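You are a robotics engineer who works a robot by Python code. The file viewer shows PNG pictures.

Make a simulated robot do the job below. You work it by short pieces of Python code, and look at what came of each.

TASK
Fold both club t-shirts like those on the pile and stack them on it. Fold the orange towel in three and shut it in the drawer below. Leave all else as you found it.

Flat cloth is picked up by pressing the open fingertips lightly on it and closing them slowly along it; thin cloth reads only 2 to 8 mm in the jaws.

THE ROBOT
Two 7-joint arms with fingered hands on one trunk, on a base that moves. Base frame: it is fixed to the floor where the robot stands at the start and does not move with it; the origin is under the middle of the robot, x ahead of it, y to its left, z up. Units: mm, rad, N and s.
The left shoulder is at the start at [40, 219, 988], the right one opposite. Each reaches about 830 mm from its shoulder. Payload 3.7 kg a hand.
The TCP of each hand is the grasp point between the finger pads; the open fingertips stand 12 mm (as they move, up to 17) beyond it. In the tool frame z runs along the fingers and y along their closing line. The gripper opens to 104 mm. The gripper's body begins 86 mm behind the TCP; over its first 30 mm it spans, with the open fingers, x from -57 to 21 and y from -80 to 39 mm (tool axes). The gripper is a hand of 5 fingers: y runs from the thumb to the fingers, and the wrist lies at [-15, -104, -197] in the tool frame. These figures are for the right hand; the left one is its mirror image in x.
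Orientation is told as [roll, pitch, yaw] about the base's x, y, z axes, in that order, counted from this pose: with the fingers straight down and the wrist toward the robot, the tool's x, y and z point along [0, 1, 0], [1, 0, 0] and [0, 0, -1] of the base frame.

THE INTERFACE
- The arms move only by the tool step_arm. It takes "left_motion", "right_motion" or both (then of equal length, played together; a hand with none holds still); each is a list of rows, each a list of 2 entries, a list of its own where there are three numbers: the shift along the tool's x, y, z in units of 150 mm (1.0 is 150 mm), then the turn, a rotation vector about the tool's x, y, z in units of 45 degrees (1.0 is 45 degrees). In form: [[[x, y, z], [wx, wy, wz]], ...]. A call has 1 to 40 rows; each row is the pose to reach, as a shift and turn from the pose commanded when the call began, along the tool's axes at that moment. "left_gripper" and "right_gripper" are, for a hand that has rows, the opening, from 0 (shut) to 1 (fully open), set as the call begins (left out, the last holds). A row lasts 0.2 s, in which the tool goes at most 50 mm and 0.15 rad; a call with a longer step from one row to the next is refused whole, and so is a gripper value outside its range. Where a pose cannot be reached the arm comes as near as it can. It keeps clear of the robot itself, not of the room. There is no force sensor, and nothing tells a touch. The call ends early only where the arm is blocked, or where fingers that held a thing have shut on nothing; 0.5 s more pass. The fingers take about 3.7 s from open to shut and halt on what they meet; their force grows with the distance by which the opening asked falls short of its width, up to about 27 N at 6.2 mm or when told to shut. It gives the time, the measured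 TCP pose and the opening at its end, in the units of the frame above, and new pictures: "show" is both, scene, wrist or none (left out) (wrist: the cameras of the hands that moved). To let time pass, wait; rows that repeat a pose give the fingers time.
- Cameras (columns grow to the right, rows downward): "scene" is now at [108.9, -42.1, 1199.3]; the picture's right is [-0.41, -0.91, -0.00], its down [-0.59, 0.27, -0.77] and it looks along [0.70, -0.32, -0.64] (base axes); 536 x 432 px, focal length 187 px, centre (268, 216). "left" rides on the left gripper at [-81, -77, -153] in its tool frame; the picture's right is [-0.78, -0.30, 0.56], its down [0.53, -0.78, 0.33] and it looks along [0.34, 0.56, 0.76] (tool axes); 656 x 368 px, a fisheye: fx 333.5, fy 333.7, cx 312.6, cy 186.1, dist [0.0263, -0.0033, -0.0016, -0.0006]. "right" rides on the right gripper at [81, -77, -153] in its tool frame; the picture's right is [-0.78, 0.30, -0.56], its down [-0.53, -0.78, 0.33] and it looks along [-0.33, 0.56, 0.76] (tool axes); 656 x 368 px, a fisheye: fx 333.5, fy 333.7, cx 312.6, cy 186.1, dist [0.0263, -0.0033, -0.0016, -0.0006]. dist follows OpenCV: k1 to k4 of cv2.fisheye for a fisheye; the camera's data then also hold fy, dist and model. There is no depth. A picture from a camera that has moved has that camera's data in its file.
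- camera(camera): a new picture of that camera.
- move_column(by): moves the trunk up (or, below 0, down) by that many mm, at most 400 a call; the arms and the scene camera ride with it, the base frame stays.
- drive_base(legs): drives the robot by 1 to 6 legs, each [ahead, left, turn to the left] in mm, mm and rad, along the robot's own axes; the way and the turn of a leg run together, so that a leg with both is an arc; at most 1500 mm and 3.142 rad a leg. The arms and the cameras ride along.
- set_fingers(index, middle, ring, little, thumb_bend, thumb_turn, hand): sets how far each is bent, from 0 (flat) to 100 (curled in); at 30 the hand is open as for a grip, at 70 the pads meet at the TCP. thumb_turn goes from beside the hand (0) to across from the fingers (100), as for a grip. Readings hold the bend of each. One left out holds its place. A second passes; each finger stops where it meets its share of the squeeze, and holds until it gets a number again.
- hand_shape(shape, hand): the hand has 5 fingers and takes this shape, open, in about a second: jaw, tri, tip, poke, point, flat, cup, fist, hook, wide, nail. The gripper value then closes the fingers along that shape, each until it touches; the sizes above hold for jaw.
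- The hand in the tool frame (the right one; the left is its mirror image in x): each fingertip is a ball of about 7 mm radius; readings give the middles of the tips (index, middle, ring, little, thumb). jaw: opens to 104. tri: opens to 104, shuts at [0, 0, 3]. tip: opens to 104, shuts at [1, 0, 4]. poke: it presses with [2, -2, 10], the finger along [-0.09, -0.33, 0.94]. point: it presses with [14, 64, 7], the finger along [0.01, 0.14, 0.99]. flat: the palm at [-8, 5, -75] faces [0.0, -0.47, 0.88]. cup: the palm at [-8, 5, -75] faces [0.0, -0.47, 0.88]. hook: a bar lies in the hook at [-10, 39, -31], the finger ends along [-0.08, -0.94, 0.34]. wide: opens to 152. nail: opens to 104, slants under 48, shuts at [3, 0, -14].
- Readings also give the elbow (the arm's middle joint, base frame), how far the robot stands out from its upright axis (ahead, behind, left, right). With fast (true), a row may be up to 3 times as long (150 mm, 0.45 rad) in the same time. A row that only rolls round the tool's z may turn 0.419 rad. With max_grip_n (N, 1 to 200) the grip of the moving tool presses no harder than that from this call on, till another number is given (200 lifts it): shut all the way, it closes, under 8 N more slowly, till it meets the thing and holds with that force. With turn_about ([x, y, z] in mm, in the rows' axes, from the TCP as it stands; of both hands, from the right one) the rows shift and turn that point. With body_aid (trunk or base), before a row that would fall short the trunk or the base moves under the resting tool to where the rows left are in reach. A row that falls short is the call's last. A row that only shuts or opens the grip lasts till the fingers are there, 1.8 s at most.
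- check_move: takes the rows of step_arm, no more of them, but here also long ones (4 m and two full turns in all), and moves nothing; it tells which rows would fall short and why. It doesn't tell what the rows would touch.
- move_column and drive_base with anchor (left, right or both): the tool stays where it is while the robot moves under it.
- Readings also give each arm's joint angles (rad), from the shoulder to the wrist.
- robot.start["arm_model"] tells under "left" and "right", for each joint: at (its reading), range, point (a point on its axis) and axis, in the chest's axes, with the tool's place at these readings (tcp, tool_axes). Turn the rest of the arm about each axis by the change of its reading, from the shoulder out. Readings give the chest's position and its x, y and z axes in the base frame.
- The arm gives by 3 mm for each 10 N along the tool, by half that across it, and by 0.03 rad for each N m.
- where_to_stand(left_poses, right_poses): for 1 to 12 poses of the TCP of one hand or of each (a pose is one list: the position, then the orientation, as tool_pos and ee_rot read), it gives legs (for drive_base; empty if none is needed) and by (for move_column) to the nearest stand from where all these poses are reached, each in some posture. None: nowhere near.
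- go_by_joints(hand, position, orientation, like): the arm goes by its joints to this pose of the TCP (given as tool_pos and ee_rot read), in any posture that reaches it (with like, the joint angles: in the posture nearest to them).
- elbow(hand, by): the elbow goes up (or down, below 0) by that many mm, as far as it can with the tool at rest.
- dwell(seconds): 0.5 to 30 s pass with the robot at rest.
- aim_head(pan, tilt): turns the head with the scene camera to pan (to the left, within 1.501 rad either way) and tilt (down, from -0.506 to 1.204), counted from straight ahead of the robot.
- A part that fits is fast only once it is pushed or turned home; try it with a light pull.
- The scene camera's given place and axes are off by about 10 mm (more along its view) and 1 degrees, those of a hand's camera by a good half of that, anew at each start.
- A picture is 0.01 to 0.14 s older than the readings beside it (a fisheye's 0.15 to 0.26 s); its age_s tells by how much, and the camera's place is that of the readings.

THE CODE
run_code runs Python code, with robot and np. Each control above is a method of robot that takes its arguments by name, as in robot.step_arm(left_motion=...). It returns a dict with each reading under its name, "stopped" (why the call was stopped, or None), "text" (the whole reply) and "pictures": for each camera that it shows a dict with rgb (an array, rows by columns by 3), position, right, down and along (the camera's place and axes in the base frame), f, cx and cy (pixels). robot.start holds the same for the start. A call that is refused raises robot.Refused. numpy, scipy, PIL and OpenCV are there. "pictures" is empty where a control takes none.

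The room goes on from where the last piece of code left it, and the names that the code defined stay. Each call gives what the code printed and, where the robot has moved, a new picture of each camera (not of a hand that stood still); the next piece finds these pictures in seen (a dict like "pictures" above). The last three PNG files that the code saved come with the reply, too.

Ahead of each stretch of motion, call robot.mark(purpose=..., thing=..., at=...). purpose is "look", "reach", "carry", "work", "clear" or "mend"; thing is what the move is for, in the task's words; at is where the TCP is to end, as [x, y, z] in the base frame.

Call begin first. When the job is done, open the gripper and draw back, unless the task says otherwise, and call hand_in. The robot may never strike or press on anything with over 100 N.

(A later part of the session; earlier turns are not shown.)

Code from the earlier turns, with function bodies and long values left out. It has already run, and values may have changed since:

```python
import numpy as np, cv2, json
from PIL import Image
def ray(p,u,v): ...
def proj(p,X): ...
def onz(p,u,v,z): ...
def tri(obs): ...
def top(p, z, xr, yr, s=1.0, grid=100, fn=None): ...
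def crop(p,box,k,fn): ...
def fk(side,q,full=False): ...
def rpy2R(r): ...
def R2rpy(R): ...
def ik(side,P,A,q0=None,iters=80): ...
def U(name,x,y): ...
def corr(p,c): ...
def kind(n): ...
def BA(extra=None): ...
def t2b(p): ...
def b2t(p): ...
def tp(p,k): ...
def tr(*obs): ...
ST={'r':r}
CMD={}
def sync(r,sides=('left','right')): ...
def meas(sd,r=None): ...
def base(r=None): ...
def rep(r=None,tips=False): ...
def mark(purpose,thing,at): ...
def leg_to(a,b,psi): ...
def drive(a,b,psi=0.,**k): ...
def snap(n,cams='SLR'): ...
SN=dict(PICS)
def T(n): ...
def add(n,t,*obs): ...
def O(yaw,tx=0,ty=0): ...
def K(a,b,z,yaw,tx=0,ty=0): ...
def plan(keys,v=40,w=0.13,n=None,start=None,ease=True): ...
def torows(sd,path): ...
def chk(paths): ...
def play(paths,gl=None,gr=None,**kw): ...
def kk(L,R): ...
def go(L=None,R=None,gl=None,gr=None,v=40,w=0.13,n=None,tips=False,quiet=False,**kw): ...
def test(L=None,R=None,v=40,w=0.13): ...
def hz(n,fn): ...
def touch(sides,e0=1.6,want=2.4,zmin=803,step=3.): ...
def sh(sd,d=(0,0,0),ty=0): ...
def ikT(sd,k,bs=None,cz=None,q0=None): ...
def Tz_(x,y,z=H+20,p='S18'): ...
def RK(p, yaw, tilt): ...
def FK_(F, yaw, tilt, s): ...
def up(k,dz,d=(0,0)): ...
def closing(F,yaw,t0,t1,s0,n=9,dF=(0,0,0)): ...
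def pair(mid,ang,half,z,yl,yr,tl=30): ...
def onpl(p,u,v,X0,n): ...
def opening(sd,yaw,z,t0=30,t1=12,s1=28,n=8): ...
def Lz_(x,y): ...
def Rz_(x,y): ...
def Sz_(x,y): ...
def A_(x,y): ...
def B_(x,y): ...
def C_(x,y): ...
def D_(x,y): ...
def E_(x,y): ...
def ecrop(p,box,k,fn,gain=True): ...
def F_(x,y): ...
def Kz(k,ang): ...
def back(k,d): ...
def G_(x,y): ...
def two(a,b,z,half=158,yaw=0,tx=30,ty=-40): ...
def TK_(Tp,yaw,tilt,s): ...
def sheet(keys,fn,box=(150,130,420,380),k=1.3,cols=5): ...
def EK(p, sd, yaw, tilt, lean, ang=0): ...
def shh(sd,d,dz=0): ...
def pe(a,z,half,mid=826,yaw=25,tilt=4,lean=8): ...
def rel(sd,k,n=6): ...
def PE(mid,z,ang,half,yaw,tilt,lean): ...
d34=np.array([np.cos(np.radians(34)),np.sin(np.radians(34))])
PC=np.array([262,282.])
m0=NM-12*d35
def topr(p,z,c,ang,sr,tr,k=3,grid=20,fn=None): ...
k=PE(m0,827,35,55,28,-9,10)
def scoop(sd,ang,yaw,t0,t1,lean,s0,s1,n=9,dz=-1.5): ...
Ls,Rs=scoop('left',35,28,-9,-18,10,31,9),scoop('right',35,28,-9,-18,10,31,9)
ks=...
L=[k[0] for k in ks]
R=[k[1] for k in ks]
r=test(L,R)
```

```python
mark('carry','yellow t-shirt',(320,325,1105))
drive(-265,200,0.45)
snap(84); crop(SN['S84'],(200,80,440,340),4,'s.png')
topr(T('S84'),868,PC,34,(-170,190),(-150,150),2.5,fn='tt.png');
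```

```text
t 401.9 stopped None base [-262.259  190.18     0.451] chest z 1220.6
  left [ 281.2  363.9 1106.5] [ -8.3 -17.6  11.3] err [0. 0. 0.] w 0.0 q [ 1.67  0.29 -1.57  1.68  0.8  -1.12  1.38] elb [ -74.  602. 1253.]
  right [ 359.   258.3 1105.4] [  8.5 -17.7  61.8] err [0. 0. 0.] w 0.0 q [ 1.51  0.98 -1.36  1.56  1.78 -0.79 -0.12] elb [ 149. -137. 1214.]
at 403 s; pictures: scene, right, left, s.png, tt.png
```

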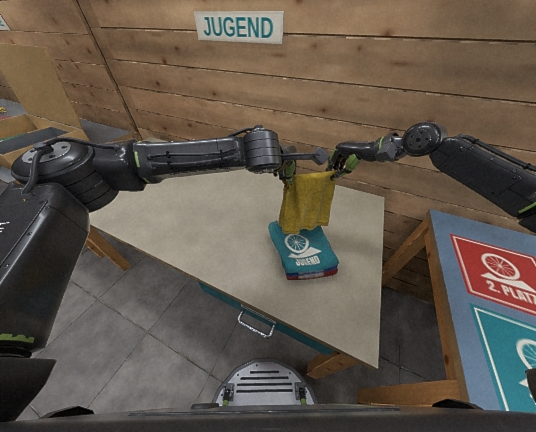

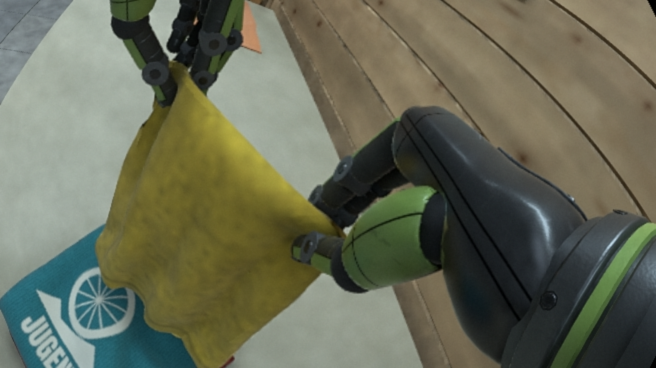

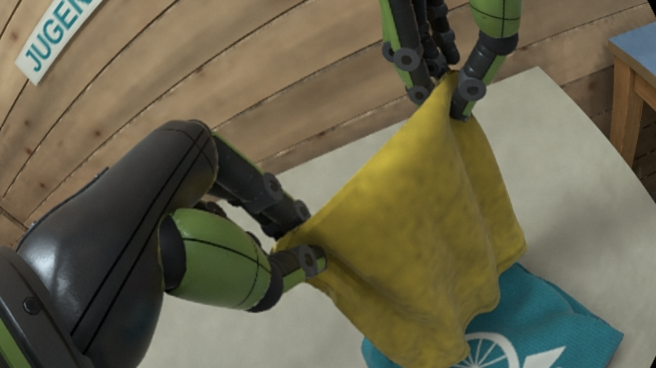

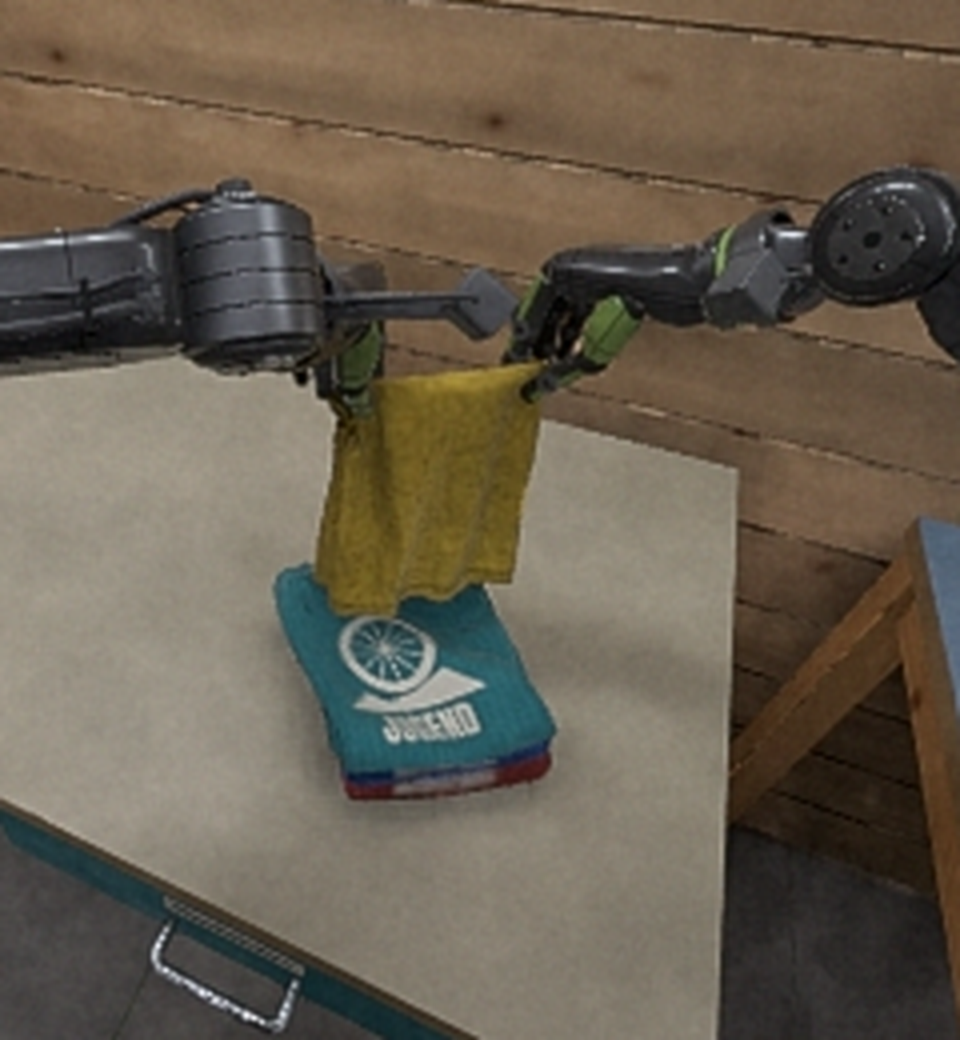

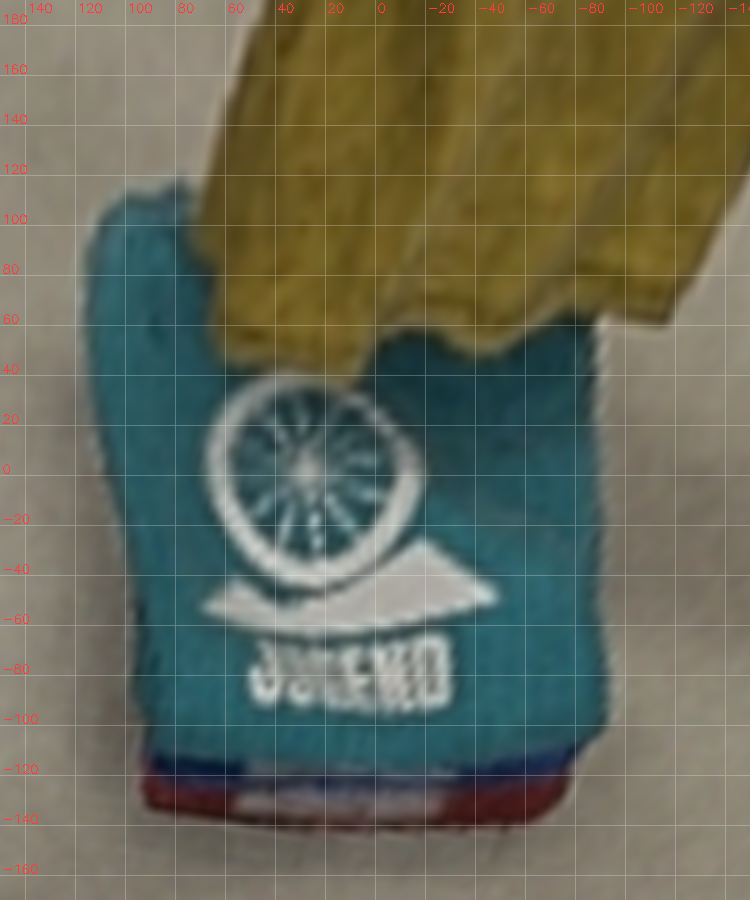

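```python
l34=np.array([-d34[1],d34[0]])
def PP(s,t,z,tilt,half=66,ang=36,yaw=28,lean=8): return PE(PC+s*d34+t*l34,z,ang,half,yaw,tilt,lean)
A1=[PP(105,12,1106,18),PP(126,18,1092,19),PP(116,17,1068,21),PP(72,14,1056,25)]
A2=[PP(10,10,1026,29),PP(-45,6,976,33),PP(-80,3,924,37),PP(-92,2,900,39)]
r=test([k[0] for k in A1+A2],[k[1] for k in A1+A2],v=25); assert 'every row' in r['text']
mark('carry','yellow t-shirt',(*(PC-92*d34),900))
go([k[0] for k in A1],[k[1] for k in A1],v=18)
snap(85); crop(SN['S85'],(230,100,400,300),5,'s.png')
Image.fromarray(np.hstack([np.array(Image.fromarray(SN['L85']['rgb']).crop((300,100,656,368)).resize((890,670),Image.LANCZOS)),np.array(Image.fromarray(SN['R85']['rgb']).crop((0,100,356,368)).resize((890,670),Image.LANCZOS))])).save('h.png')
```

```text
every row is in reach
left fingertips at the last pose, as now bent (base frame): [[852.0, -389.0, 901.0], [851.0, -375.0, 898.0], [846.0, -355.0, 895.0], [841.0, -338.0, 904.0], [838.0, -387.0, 892.0]]
right fingertips at the last pose, as now bent (base frame): [[897.0, -491.0, 903.0], [909.0, -502.0, 899.0], [916.0, -519.0, 896.0], [925.0, -535.0, 904.0], [889.0, -505.0, 892.0]]
t 405.4 stopped None base [-262.259  190.18     0.451] chest z 1220.3
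  left [ 274.7  387.6 1055.6] [ -8.6 -25.   11.8] err [-0.3  0.3 -0.4] w 0.0 q [ 1.5   0.38 -1.6   1.79  0.45 -1.08  1.5 ] elb [ -93.  625. 1200.]
  right [ 352.4  281.7 1055.1] [  8.8 -24.7  60.4] err [-0.3  1.2 -0.9] w 0.0 q [ 1.36  1.   -1.37  1.64  1.67 -0.52 -0.09] elb [ 144. -141. 1184.]
at 406 s; pictures: scene, right, left, s.png, h.png
```

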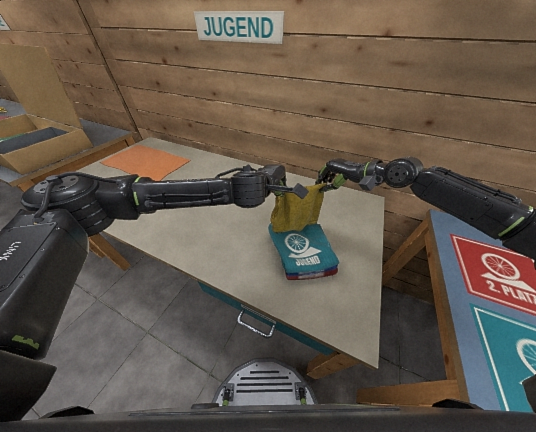

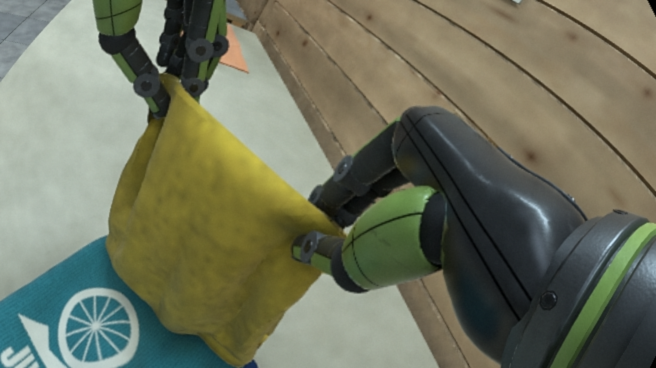

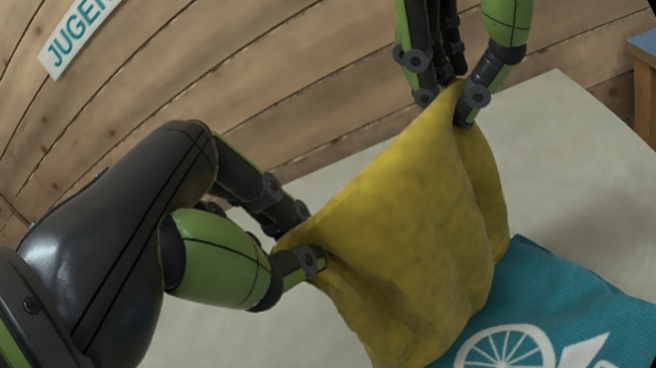

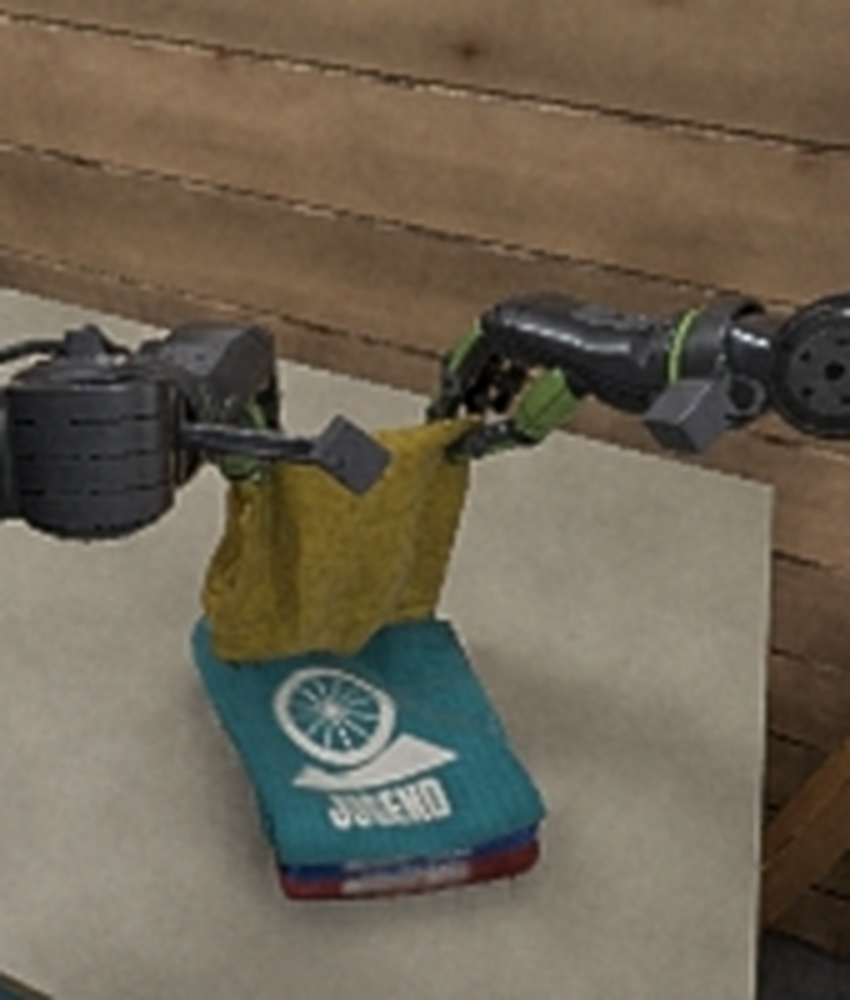

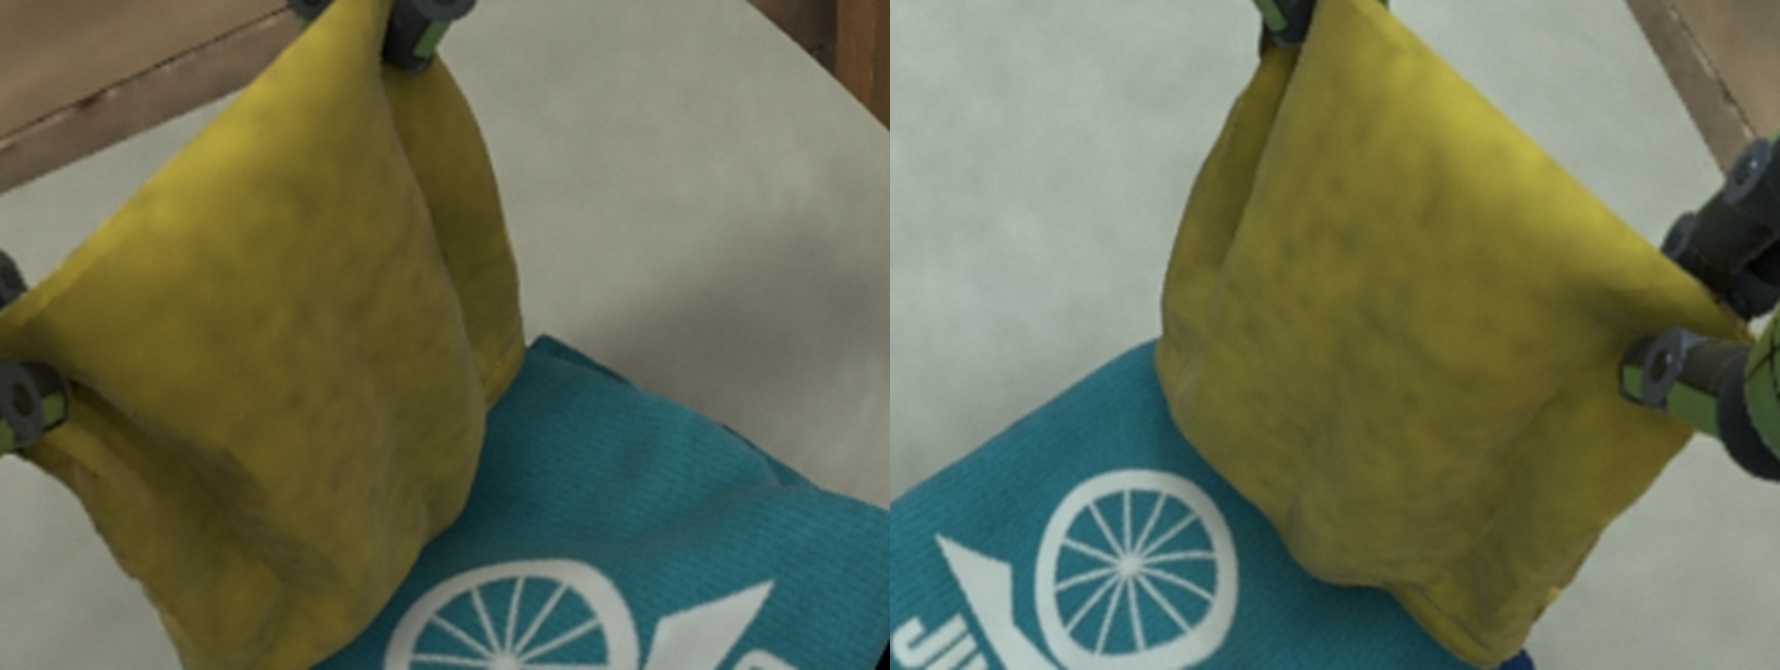

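```python
go([k[0] for k in A2],[k[1] for k in A2],v=20)
snap(86); crop(SN['S86'],(230,150,400,330),5,'s.png')
Image.fromarray(np.hstack([np.array(Image.fromarray(SN['L86']['rgb']).crop((180,40,536,368)).resize((890,820),Image.LANCZOS)),np.array(Image.fromarray(SN['R86']['rgb']).crop((90,40,446,368)).resize((890,820),Image.LANCZOS))])).save('h.png')
topr(T('S86'),885,PC,34,(-170,190),(-150,150),2.5,fn='tt.png');
```

```text
t 409.0 stopped None base [-262.259  190.18     0.451] chest z 1219.7
  left [145.9 285.2 899.8] [-10.3 -38.4  14.5] err [ 0.1 -0.4 -0.2] w 0.0 q [ 1.06  0.21 -1.97  1.98 -0.43 -1.55  1.93] elb [-100.  566. 1060.]
  right [223.2 179.6 899.9] [ 10.1 -38.5  57.7] err [-0.2  0.8 -0.1] w 0.0 q [ 0.49  1.32 -1.19  1.96  1.16  0.27  0.04] elb [  44. -241. 1138.]
at 411 s; pictures: scene, right, left, s.png, h.png, tt.png
```

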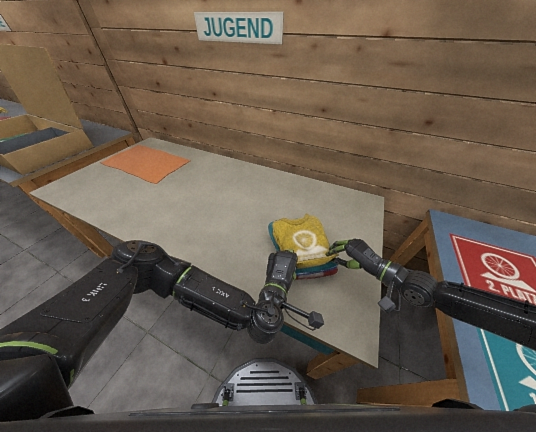

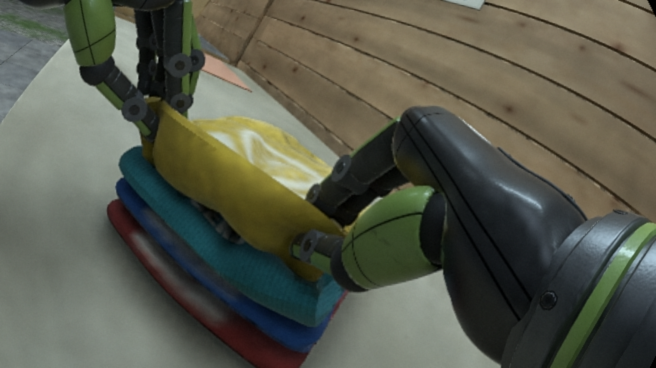

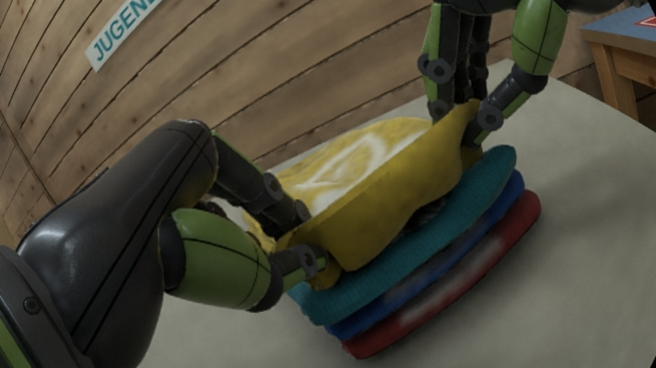

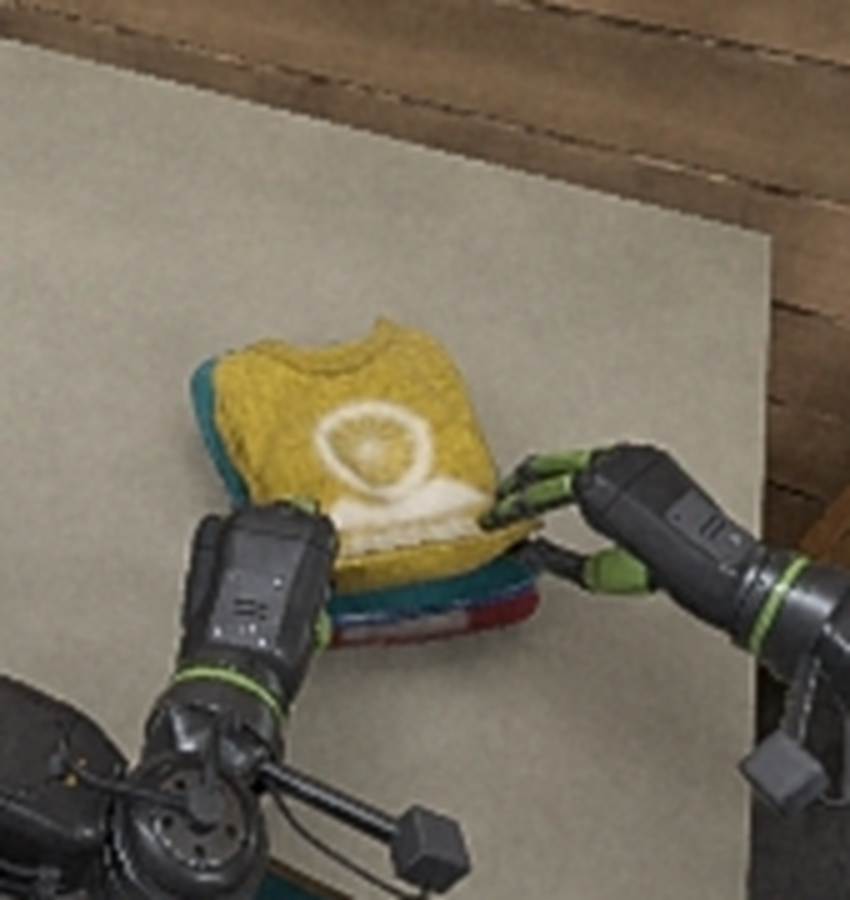

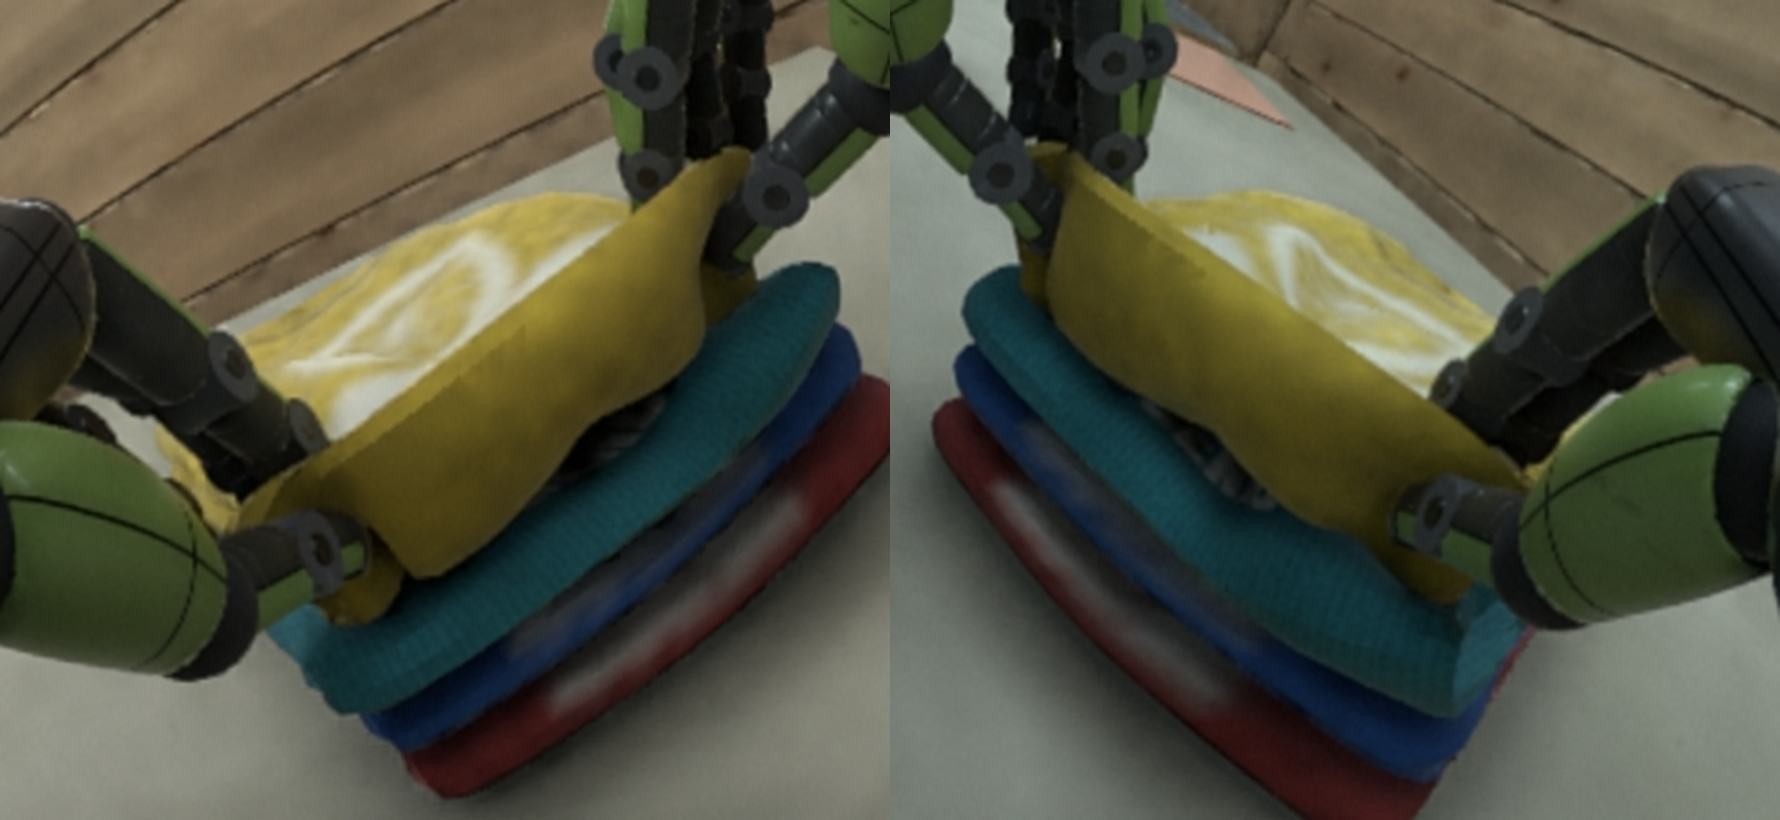

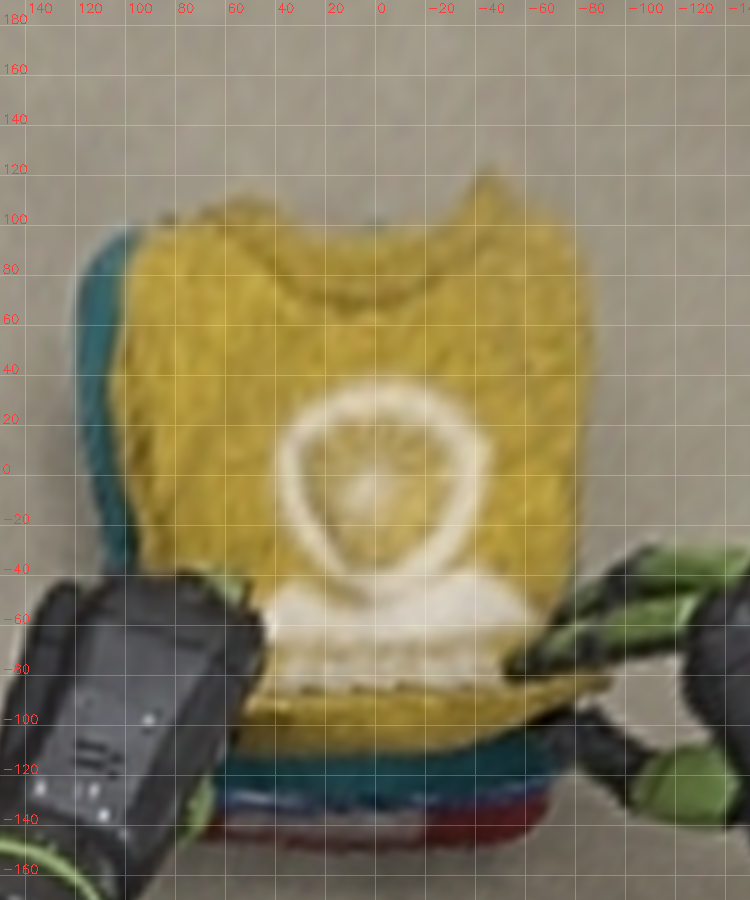

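```python
def unscoop(sd,ang,yaw,t0,t1,lean,s1,dF,n=7):
    P,A=CMD[sd]; F0=P+8*A[:,1]+4*A[:,2]; out=[]
    for i in range(1,n+1):
        u=i/n; A2=EK([0,0,0],sd,yaw,t0+(t1-t0)*min(1,u*1.15),lean,ang)[1]
        out.append((F0+np.array(dF)*u-(8+(s1-8)*u)*A2[:,1]-4*A2[:,2],A2))
    return out
dF=[*(-3*d34),3]
Lr=unscoop('left',36,28,39,10,8,26,dF); Rr=unscoop('right',36,28,39,10,8,26,dF)
Lo=[up(Lr[-1],3,-16*d34+3*l34),up(Lr[-1],12,-30*d34+10*l34),up(Lr[-1],60,-30*d34+60*l34)]
Ro=[up(Rr[-1],3,-16*d34-3*l34),up(Rr[-1],12,-30*d34-10*l34),up(Rr[-1],60,-30*d34-50*l34)]
r=chk({'left':Lr+Lo,'right':Rr+Ro}); print(r['text'][:200]); assert 'every row' in r['text']
mark('clear','yellow t-shirt',Lo[-1][0])
play({'left':Lr,'right':Rr},gl=0.38,gr=0.38)
snap(87,'LR')
go(Lo,Ro,v=18)
snap(88); crop(SN['S88'],(230,150,400,330),5,'s.png')
def two_(n,fn): Image.fromarray(np.hstack([np.array(Image.fromarray(SN['L%d'%n]['rgb']).crop((220,40,576,368)).resize((890,820),Image.LANCZOS)),np.array(Image.fromarray(SN['R%d'%n]['rgb']).crop((50,40,406,368)).resize((890,820),Image.LANCZOS))])).save(fn)
two_(88,'h.png')
topr(T('S88'),890,PC,34,(-170,190),(-150,150),2.5,fn='tt.png');
```

```text
every row is in reach
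left fingertips at the last pose, as now bent (base frame): [[782.0, -344.0, 960.0], [779.0, -330.0, 959.0], [775.0, -309.0, 959.0], [776.0, -292.0, 970.0], [764.0, -340.0, 960.0
t 417.6 stopped None base [-262.259  190.18     0.451] chest z 1220.3
  left [ 67.4 315.2 964.1] [ -8.3 -10.2   9.4] err [-0.1  0.6 -0.2] w 40.8 q [ 1.28  0.42 -1.68  2.37  0.39 -1.56  1.7 ] elb [-113.  627. 1133.]
  right [216.3 104.1 964. ] [ 8.  -9.8 62.5] err [-0.2  1.1 -0.3] w 42.4 q [ 0.9   1.56 -1.19  2.11  1.73 -0.54 -0.25] elb [  24. -266. 1212.]
at 418 s; pictures: scene, right, left, s.png, h.png, tt.png
```

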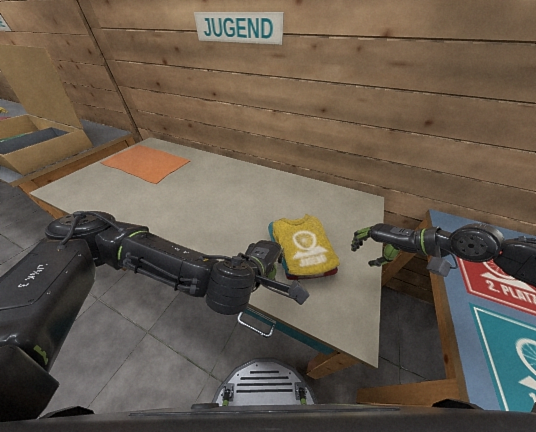

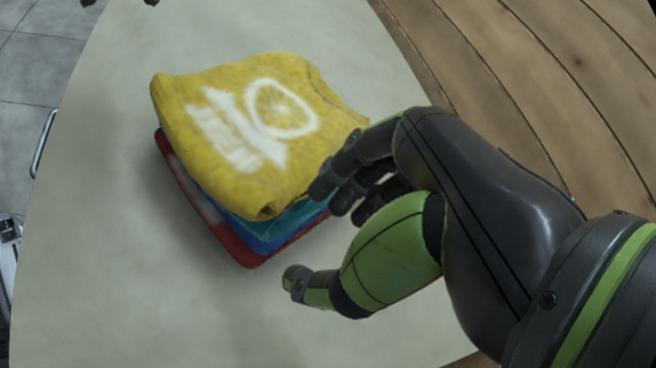

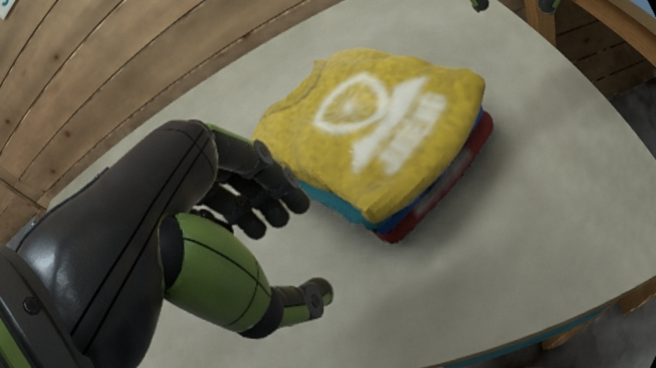

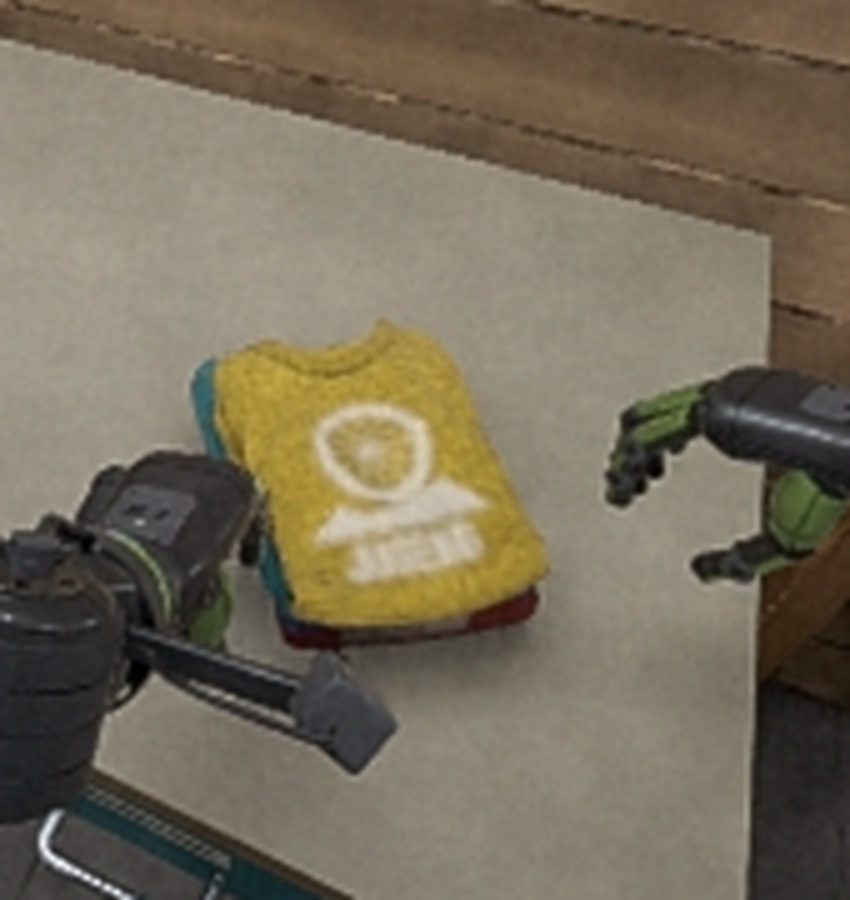

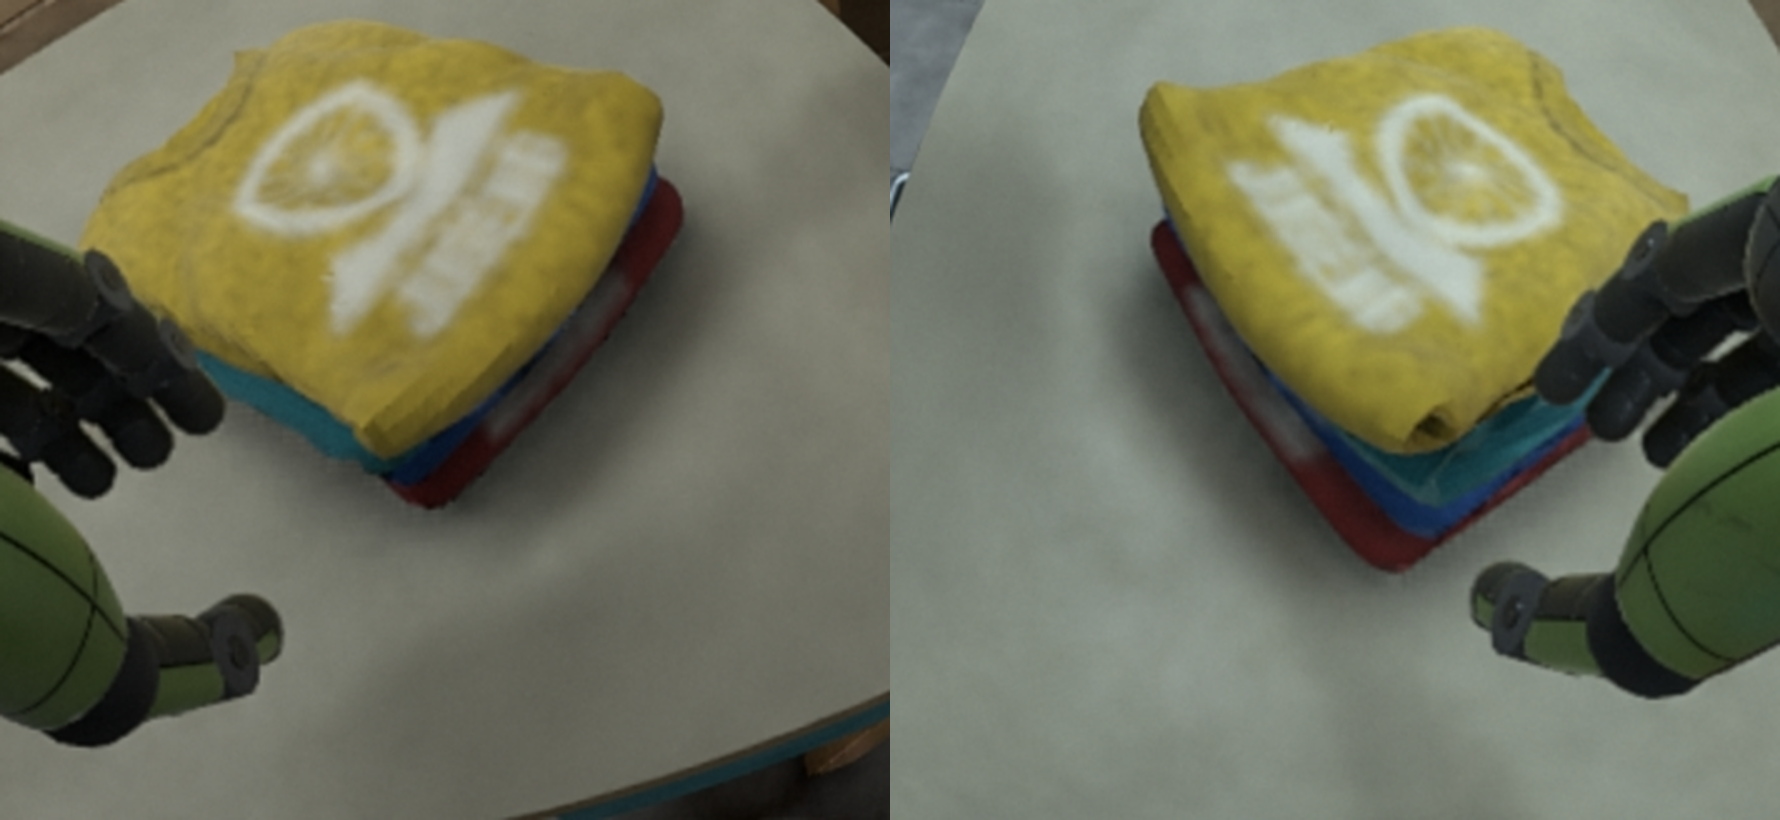

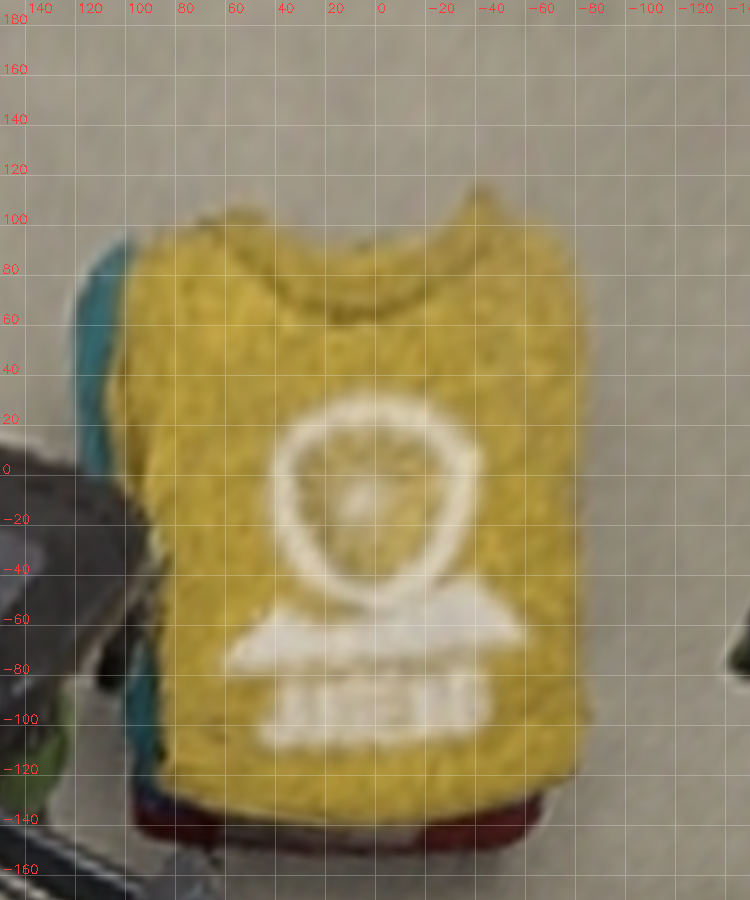

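```python
def st(X): X=np.array(X); return ((X[:2]-PC)@d34).round(),((X[:2]-PC)@l34).round(),X[2]
for nm,l,r_ in [('y near-left',(368.8,222.4),(158,74)),('y near-right',(484,80),(262,218)),('red near-left',(392,242),(156,134)),('red near-right',(492.8,122),(252,268))]:
    X,e=tri([(T('L88'),*l),(T('R88'),*r_)]); print(nm,st(X),e)
def gcrop(n,box,k):
    im=np.array(Image.fromarray(SN[n]['rgb']).crop(box).resize(((box[2]-box[0])*k,(box[3]-box[1])*k),Image.LANCZOS))
    for x in range((box[0]//10+1)*10,box[2],10):
        q=int((x-box[0]+0.5)*k); cv2.line(im,(q,0),(q,8),(255,255,0),1); cv2.putText(im,str(x),(q-12,20),0,0.38,(255,255,0),1)
    for y in range((box[1]//10+1)*10,box[3],10):
        q=int((y-box[1]+0.5)*k); cv2.line(im,(0,q),(8,q),(255,255,0),1); cv2.putText(im,str(y),(10,q+4),0,0.38,(255,255,0),1)
    return im
ims=[gcrop('S84',(220,290,300,350),10),gcrop('S83',(385,335,465,395),10),gcrop('S69',(372,305,452,365),10),gcrop('R88',(5,100,85,190),10)[:600]]
Image.fromarray(np.vstack([np.hstack(ims[:2]),np.hstack(ims[2:])])).save('hd.png')
```

```text
y near-left (np.float64(-110.0), np.float64(91.0), np.float64(886.4)) [3.8, 3.8]
y near-right (np.float64(-109.0), np.float64(-83.0), np.float64(886.5)) [1.9, 1.9]
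red near-left (np.float64(-96.0), np.float64(81.0), np.float64(803.3)) [0.9, 0.9]
red near-right (np.float64(-94.0), np.float64(-105.0), np.float64(796.6)) [1.1, 1.1]
at 418 s; pictures: hd.png
```

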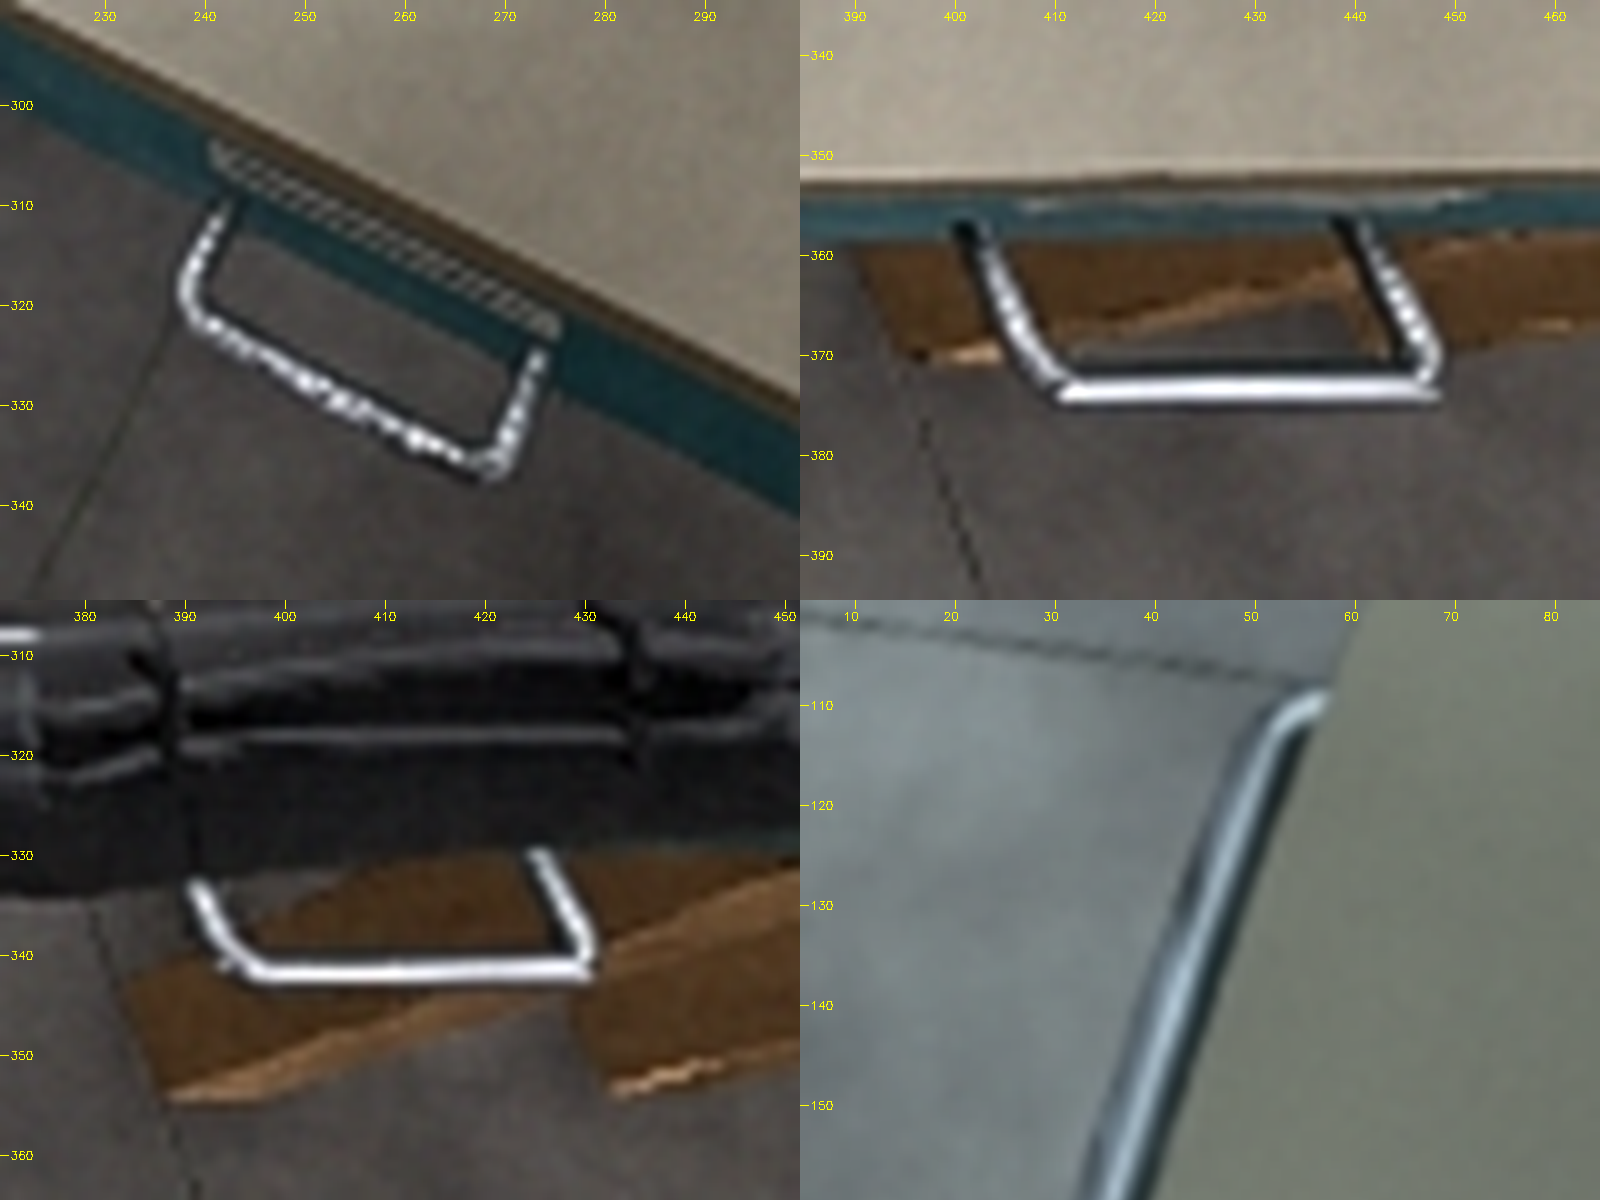

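```python
print('bar left',tri([(T('S84'),237.3,321),(T('S83'),409.5,372.8),(T('S69'),395.5,341.5)]))
print('bar right',tri([(T('S84'),269.3,337),(T('S83'),448.8,372.5),(T('S69'),431.5,341)]))
print('post left',tri([(T('S84'),242.5,310),(T('S83'),401.5,357)]))
print('post right',tri([(T('S84'),274,324),(T('S83'),440,356.5)]))
# bar seen from the right hand camera
for u,v in [(50,117),(44,135),(37,155)]:
    print([onz(T('R88'),u,v,z).round() for z in (690,700,710)])
print('table edge by R88',[onz(T('R88'),u,v,804).round() for u,v in [(58,108),(48,133)]])
for k_ in ('elbow','stands_out','text'):
    pass
print({k:v for k,v in ST['r'].items() if 'out' in k or 'stand' in k})
for cz in (1220,1100,1000):
  for ba in (-520,-580,-640):
    bs=np.array([ba,560,0.]); q0=[0.3,0.3,-0.5,1.5,0.5,0.3,0]
    print(cz,ba,[ikT('right',RK([a,341,700],0,55),bs,cz,q0) for a in (-15,-290)])
```

```text
bar left (array([-31.4, 399.4, 706.2]), [2.3, 1.8, 0.6])
bar right (array([-30.3, 280.8, 705.3]), [0.3, 0.3, 0.3])
post left (array([  6.6, 401.8, 703.3]), [1.5, 1.5])
post right (array([  9.3, 282.2, 706.1]), [1.7, 1.7])
[array([-31., 394., 690.]), array([-28., 385., 700.]), array([-24., 376., 710.])]
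[array([-31., 358., 690.]), array([-27., 350., 700.]), array([-24., 343., 710.])]
[array([-31., 322., 690.]), array([-28., 315., 700.]), array([-24., 308., 710.])]
table edge by R88 [array([ 14., 310., 804.]), array([ 13., 273., 804.])]
{"left joints allow a turn about the tool's z of": [1.396, -1.222], "right joints allow a turn about the tool's z of": [0.0, -3.142], 'stands out': [460.0, 300.0, 400.0, 600.0]}
1220 -520 [(array([-0.02,  0.16, -0.25,  1.03,  0.44,  0.64, -0.21]), np.float64(0.2), np.float64(0.0)), (array([-0.7 ,  0.22, -0.24,  1.39,  0.4 ,  0.98, -0.23]), np.float64(0.1), np.float64(0.0))]
1220 -580 [(array([ 0.19,  0.14, -0.3 ,  0.78,  0.44,  0.67, -0.16]), np.float64(0.5), np.float64(0.001)), (array([-0.59,  0.21, -0.23,  1.39,  0.41,  0.86, -0.24]), np.float64(0.5), np.float64(0.0))]
1220 -640 [(array([ 0.58,  0.05, -0.4 ,  0.13,  0.41,  0.9 , -0.  ]), np.float64(1.7), np.float64(0.003)), (array([-0.45,  0.2 , -0.22,  1.35,  0.42,  0.76, -0.24]), np.float64(0.1), np.float64(0.0))]
1100 -520 [(array([-0.2 ,  0.1 , -0.05,  1.64,  0.43,  0.18, -0.33]), np.float64(0.0), np.float64(0.0)), (array([-1.  ,  0.22, -0.11,  1.95,  0.39,  0.7 , -0.29]), np.float64(0.2), np.float64(0.0))]
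1100 -580 [(array([-0.01,  0.1 , -0.07,  1.46,  0.43,  0.17, -0.33]), np.float64(0.3), np.float64(0.0)), (array([-0.84,  0.19, -0.09,  1.96,  0.41,  0.53, -0.3 ]), np.float64(0.5), np.float64(0.001))]
1100 -640 [(array([ 0.19,  0.11, -0.1 ,  1.23,  0.44,  0.21, -0.31]), np.float64(0.2), np.float64(0.0)), (array([-0.67,  0.16, -0.07,  1.92,  0.42,  0.39, -0.31]), np.float64(0.0), np.float64(0.0))]
1000 -520 [(array([-0.21, -0.01,  0.07,  1.99,  0.37, -0.19, -0.36]), np.float64(0.0), np.float64(0.0)), (array([-1.12,  0.63, -0.3 ,  2.34,  1.04,  0.83, -0.91]), np.float64(0.1), np.float64(0.0))]
1000 -580 [(array([-0.02, -0.02,  0.07,  1.81,  0.36, -0.2 , -0.37]), np.float64(0.0), np.float64(0.0)), (array([-0.99,  0.12,  0.  ,  2.34,  0.39,  0.27, -0.31]), np.float64(0.0), np.float64(0.0))]
1000 -640 [(array([ 0.17, -0.01,  0.06,  1.59,  0.35, -0.17, -0.36]), np.float64(0.0), np.float64(0.0)), (array([-0.76,  0.07,  0.03,  2.29,  0.39,  0.07, -0.32]), np.float64(0.0), np.float64(0.0))]
at 418 s; pictures: none, as the robot has not moved
```

```python
mark('reach','drawer',(-62,345,725))
drive(-530,565,0.)
BAR=np.array([-31,340,705.])
G=RK(BAR+[0,6,0],0,60); G=(G[0]+13*G[1][:,2],G[1])
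L=[K(-150,640,965,-28),K(-120,720,960,-40),K(-110,745,955,-45)]
R=[RK([-135,305,865],22,32),RK([-100,340,760],3,56),back(G,52)]
r=test(L,R); r2=test(None,R+[G,up(G,0,(-275,0))])
if 'every row' in r['text']:
    go(L,R,gr=0.3)
    snap(89)
    p=T('R89'); im=p['rgb'].copy()
    for b in np.linspace(281,399,7):
        u,v=proj(p,np.array([[-31,b,705.]]))[0]; cv2.circle(im,(int(round(u)),int(round(v))),1,(255,0,0),-1)
    Image.fromarray(im).resize((1312,736),Image.LANCZOS).save('r.png')
    Image.fromarray(gcrop('S89',(270,200,420,320),7)).save('s.png')
```

```text
t 421.0 stopped None base [-531.739  567.059    0.   ] chest z 1220.3
  left [-179.5  536.4  964. ] [ -8.1 -10.1 -16.3] err [0. 0. 0.] w 40.8 q [ 1.28  0.42 -1.68  2.37  0.39 -1.56  1.7 ] elb [-207.  896. 1134.]
  right [-136.4  282.   964.5] [ 7.9 -9.8 37. ] err [0. 0. 0.] w 42.4 q [ 0.9   1.56 -1.19  2.11  1.73 -0.53 -0.25] elb [-470.   30. 1212.]
every row is in reach
left fingertips at the last pose, as now bent (base frame): [[704.0, 96.0, 950.0], [718.0, 105.0, 950.0], [733.0, 114.0, 953.0], [747.0, 119.0, 967.0], [680.0, 145.0, 951.0]]
right fingertips at the last pose, as now bent (base frame): [[669.0, -276.0, 747.0], [664.0, -292.0, 747.0], [658.0, -307.0, 748.0], [646.0, -320.0, 757.0], [640.0, -275.0, 699.0]]
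every row is in reach
right fingertips at the last pose, as now bent (base frame): [[445.0, -225.0, 721.0], [440.0, -241.0, 720.0], [434.0, -256.0, 722.0], [422.0, -269.0, 731.0], [416.0, -224.0, 673.0]]
t 426.4 stopped None base [-531.739  567.059    0.   ] chest z 1220.7
  left [-111.   744.3  954.1] [ -0.4  -0.1 -44.7] err [-1.  -0.7 -0.9] w 40.8 q [ 1.5   1.14 -1.74  2.14  1.21 -0.77  0.35] elb [-341. 1065. 1208.]
  right [-64.8 347.2 724.8] [  0.1 -60.1  -0. ] err [-0.   1.2  0.3] w 29.6 q [-0.14  0.21 -0.29  1.18  0.52  0.74 -0.27] elb [-518.  286.  911.]
at 426 s; pictures: scene, right, left, r.png, s.png
```

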